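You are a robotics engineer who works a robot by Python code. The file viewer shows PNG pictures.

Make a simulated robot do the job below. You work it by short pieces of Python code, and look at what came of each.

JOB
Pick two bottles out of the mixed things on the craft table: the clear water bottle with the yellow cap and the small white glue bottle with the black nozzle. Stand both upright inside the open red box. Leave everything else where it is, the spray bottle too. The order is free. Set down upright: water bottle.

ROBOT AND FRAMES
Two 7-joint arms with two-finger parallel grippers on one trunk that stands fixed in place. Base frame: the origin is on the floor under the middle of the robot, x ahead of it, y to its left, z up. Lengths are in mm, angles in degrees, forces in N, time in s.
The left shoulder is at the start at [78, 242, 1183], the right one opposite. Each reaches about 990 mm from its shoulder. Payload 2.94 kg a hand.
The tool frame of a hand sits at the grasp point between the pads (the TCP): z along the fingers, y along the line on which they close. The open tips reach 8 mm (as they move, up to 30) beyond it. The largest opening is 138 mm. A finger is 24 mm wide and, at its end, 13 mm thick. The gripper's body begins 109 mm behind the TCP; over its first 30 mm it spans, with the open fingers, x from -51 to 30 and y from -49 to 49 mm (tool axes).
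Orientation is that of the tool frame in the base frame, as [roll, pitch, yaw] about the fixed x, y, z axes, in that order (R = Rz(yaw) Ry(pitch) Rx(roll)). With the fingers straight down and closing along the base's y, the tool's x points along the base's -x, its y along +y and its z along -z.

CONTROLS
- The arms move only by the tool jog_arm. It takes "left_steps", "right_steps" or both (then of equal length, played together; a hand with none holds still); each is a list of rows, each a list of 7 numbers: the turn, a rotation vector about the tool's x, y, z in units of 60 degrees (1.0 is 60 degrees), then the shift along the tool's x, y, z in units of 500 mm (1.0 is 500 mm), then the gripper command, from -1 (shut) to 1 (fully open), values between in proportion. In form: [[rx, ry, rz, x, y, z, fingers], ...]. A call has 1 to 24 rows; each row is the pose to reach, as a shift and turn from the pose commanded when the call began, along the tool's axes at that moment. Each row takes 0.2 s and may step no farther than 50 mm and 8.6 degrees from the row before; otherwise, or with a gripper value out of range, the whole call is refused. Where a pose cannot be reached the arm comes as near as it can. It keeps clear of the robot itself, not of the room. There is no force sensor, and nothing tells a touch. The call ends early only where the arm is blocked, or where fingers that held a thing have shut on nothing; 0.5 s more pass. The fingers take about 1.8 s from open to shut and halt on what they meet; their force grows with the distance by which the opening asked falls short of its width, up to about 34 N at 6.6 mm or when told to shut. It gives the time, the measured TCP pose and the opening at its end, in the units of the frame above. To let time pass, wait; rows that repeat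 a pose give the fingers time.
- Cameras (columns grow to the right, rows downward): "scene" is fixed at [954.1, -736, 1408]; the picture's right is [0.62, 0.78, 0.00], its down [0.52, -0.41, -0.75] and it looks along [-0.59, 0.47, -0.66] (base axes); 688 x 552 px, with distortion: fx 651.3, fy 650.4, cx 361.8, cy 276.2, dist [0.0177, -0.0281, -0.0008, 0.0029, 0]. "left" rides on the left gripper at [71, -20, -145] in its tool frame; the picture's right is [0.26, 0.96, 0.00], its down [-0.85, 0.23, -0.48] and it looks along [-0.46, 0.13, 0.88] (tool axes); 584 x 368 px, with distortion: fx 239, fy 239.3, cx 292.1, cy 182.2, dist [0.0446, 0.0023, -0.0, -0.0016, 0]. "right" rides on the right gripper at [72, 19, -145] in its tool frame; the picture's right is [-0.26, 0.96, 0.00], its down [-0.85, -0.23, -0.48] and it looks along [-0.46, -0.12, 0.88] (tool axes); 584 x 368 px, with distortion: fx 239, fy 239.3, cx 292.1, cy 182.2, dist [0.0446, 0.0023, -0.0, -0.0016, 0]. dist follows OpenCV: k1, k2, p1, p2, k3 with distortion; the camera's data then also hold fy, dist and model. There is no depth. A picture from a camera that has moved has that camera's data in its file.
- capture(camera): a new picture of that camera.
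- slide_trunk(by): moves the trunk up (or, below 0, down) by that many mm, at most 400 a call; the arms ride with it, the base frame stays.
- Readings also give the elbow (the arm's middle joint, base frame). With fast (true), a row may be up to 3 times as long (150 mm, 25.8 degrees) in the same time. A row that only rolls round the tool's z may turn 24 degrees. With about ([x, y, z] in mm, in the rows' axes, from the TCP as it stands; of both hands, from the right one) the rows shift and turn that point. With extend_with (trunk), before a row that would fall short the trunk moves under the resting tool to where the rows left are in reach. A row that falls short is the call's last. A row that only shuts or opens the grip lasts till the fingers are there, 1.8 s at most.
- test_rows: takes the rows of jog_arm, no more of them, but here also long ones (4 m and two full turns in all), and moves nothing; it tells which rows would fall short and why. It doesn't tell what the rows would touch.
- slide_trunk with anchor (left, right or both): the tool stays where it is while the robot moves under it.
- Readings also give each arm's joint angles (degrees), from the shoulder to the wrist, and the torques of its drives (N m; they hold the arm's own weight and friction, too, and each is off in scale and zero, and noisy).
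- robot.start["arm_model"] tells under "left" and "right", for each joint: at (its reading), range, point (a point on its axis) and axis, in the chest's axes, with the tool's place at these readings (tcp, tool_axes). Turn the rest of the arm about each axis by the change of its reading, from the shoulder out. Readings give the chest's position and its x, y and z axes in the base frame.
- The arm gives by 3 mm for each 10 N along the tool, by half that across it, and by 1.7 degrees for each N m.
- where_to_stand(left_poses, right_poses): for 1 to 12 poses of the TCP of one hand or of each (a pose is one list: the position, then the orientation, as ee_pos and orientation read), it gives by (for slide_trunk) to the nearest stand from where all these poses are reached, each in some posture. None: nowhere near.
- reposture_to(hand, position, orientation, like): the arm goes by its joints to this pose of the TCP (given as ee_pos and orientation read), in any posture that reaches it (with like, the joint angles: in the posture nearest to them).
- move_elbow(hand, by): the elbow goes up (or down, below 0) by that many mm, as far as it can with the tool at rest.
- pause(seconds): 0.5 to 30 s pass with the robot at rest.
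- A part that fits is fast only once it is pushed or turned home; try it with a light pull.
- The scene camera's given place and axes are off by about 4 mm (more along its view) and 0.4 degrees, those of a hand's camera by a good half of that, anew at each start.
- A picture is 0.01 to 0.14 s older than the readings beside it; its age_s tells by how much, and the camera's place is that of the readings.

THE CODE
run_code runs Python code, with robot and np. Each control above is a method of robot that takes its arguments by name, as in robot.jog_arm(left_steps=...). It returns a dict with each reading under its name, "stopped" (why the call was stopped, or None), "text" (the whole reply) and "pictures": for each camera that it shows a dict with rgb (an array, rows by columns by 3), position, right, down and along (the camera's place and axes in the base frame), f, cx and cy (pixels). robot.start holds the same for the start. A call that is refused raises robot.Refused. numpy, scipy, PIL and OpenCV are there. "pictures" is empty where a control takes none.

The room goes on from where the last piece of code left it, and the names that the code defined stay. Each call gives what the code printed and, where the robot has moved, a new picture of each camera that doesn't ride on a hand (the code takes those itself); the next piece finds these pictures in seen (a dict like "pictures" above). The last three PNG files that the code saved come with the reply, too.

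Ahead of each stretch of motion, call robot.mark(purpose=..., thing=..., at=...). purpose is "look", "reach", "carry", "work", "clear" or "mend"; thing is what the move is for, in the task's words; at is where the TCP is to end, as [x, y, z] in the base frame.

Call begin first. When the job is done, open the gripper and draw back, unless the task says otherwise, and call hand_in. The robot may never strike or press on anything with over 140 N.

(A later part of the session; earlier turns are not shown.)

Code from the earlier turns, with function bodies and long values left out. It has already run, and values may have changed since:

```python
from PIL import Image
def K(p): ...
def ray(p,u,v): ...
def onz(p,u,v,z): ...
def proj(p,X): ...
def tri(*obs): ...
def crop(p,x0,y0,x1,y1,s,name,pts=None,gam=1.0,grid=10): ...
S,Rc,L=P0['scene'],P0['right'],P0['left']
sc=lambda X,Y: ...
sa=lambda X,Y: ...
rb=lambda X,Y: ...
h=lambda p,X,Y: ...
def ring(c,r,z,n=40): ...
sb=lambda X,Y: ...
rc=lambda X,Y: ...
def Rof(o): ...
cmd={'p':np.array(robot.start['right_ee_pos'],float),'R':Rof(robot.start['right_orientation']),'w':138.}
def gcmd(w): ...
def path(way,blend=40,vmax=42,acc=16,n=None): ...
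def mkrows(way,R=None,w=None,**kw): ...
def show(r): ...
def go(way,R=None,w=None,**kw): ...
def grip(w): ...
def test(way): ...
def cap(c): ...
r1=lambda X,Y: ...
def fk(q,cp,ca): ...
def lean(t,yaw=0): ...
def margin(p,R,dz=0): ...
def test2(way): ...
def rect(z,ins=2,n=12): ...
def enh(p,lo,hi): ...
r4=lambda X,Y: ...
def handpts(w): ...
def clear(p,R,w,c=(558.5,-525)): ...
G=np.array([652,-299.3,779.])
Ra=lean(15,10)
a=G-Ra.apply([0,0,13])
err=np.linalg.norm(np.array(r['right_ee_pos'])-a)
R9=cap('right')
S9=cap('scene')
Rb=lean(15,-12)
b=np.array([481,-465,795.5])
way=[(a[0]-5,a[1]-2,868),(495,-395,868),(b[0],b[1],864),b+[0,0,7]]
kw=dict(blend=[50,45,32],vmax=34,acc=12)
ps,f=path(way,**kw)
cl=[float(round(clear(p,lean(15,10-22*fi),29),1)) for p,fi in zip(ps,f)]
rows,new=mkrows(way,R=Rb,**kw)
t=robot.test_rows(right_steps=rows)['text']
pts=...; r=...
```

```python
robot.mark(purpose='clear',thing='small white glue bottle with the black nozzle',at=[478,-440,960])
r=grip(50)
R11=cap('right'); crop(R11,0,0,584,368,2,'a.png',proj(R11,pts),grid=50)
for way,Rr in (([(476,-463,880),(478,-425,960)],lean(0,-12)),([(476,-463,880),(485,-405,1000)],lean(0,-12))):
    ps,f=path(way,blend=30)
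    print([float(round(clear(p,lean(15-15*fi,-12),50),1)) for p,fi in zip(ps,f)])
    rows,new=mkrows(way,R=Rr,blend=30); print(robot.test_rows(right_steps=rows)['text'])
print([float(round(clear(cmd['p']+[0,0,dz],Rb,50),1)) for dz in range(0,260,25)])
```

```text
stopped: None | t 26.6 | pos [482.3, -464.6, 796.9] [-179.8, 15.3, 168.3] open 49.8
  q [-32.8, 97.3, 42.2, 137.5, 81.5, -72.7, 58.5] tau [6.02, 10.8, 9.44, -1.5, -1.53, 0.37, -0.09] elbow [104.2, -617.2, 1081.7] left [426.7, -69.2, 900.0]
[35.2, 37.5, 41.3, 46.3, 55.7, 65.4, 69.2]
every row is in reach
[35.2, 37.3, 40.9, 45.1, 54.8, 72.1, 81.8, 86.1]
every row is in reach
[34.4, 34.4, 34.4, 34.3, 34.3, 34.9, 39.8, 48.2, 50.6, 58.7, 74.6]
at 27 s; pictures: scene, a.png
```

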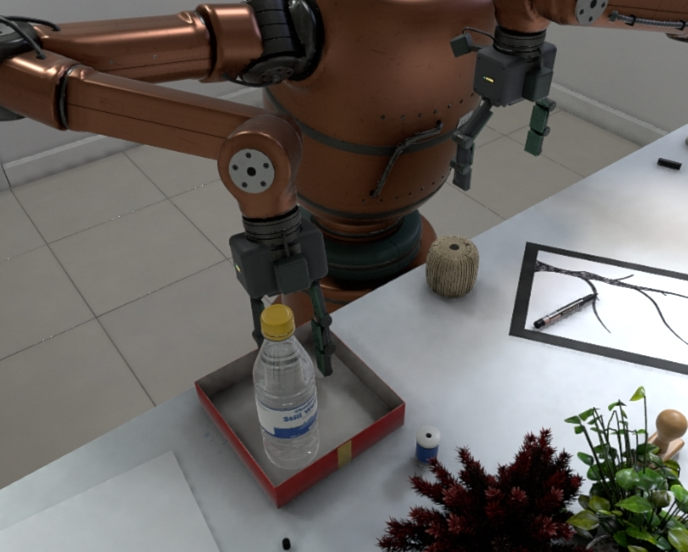

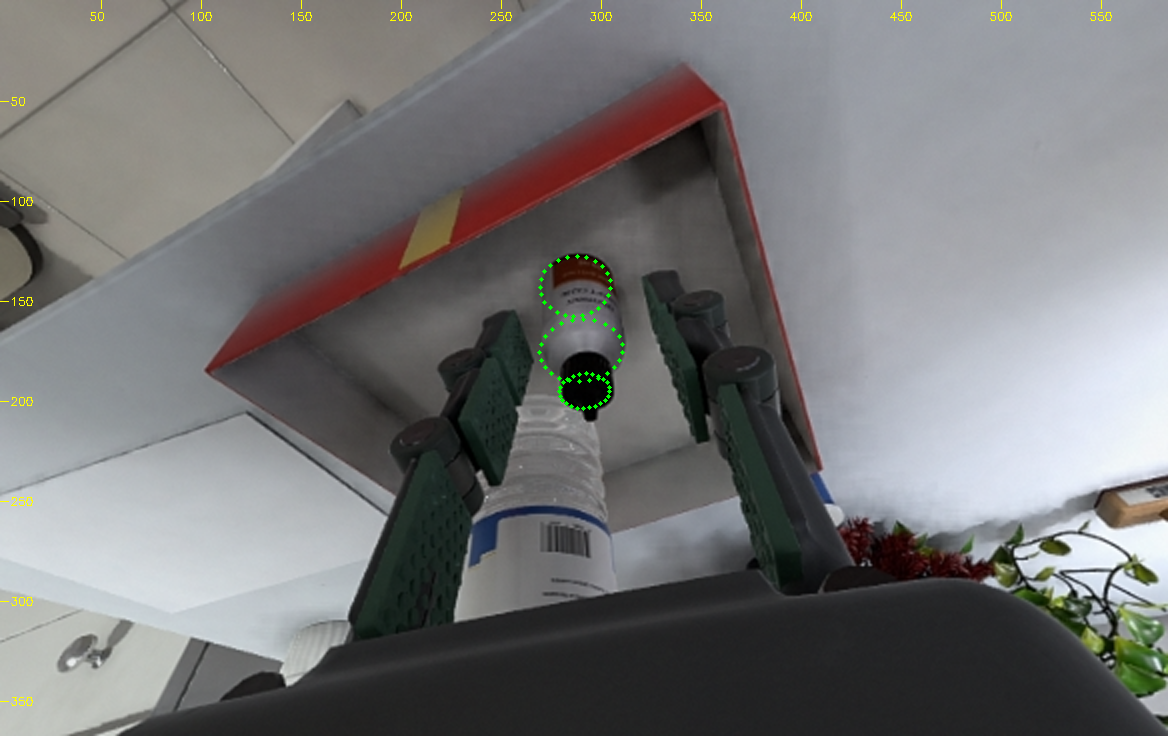

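```python
robot.mark(purpose='clear',thing='small white glue bottle with the black nozzle',at=[480,-405,1000])
r=go([(476,-463,885),(480,-405,1000)],R=lean(0,-12),blend=28,vmax=36,acc=14)
R12=cap('right'); S12=cap('scene'); L12=cap('left')
Wc=(558,-525)
pp=np.vstack([pts,ring(Wc,15,966),ring(Wc,32,765),rect(788.5,0,6)])
crop(R12,0,0,584,368,2,'a.png',proj(R12,pp),grid=50)
crop(L12,0,0,584,368,2,'b.png',grid=50)
Image.fromarray(np.hstack([S['rgb'],S12['rgb']])).save('c.png')
```

```text
stopped: None | t 28.9 | pos [480.3, -405.1, 1001.7] [179.8, 0.3, 168.0] open 49.8
  q [-16.9, 115.5, 58.5, 117.4, 123.4, -99.7, 56.7] tau [11.09, 11.76, 9.49, -5.12, -1.05, 0.01, -0.01] elbow [175.3, -576.6, 1180.3] left [426.6, -69.1, 900.0]
at 29 s; pictures: scene, a.png, b.png, c.png
```

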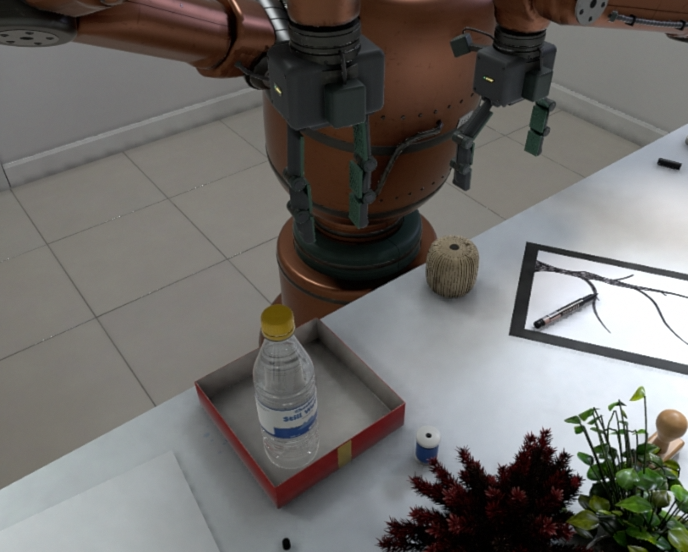

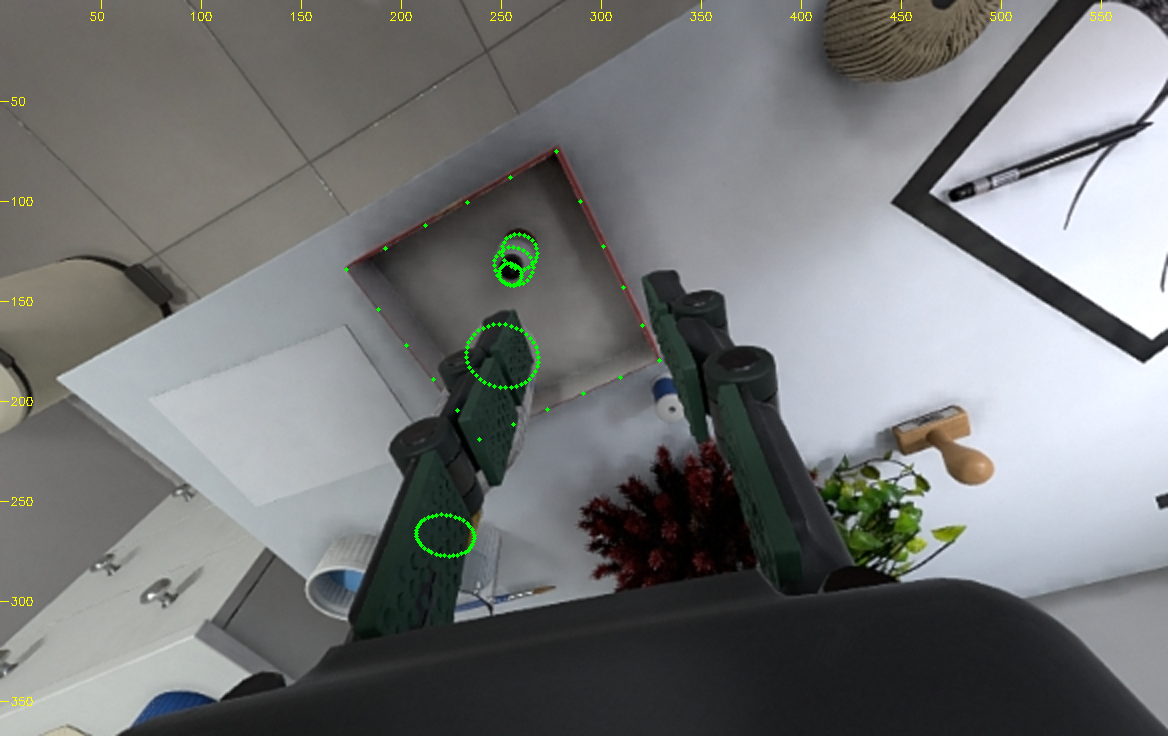

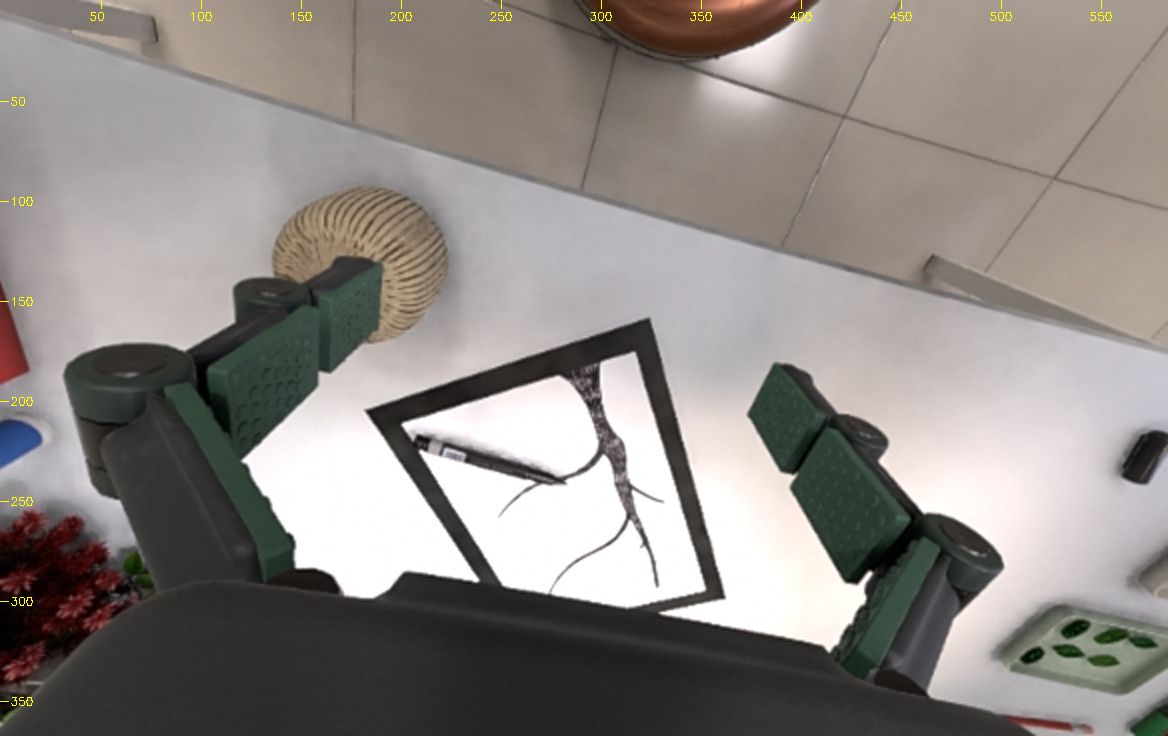

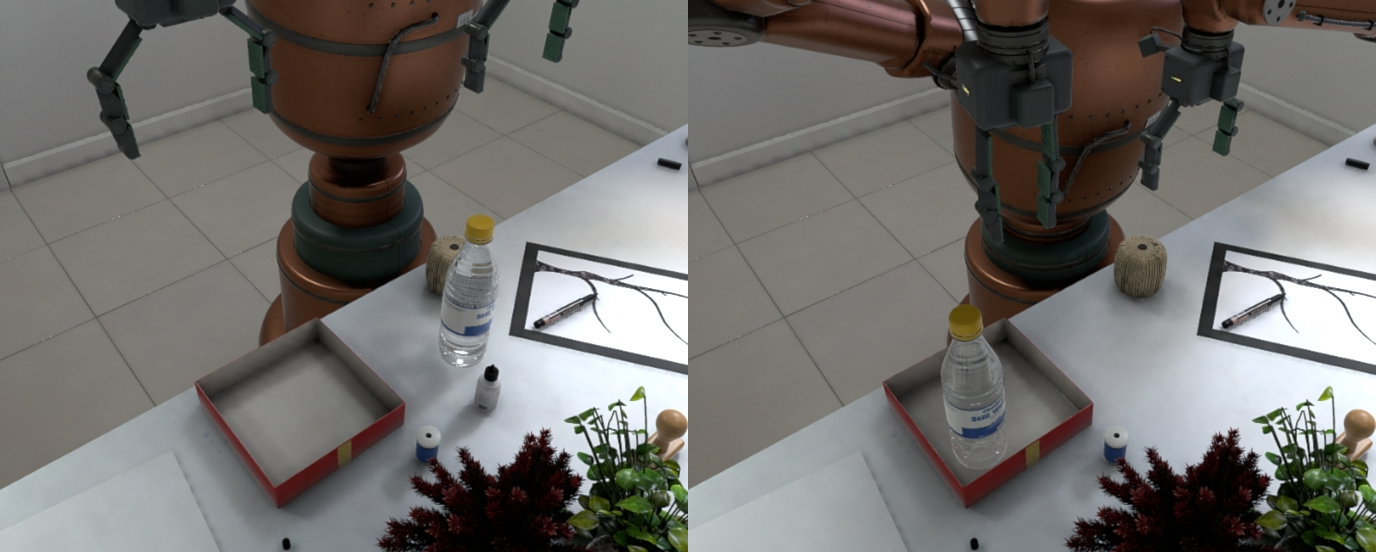

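Request:
hand_in()

```text
Handed in.
```

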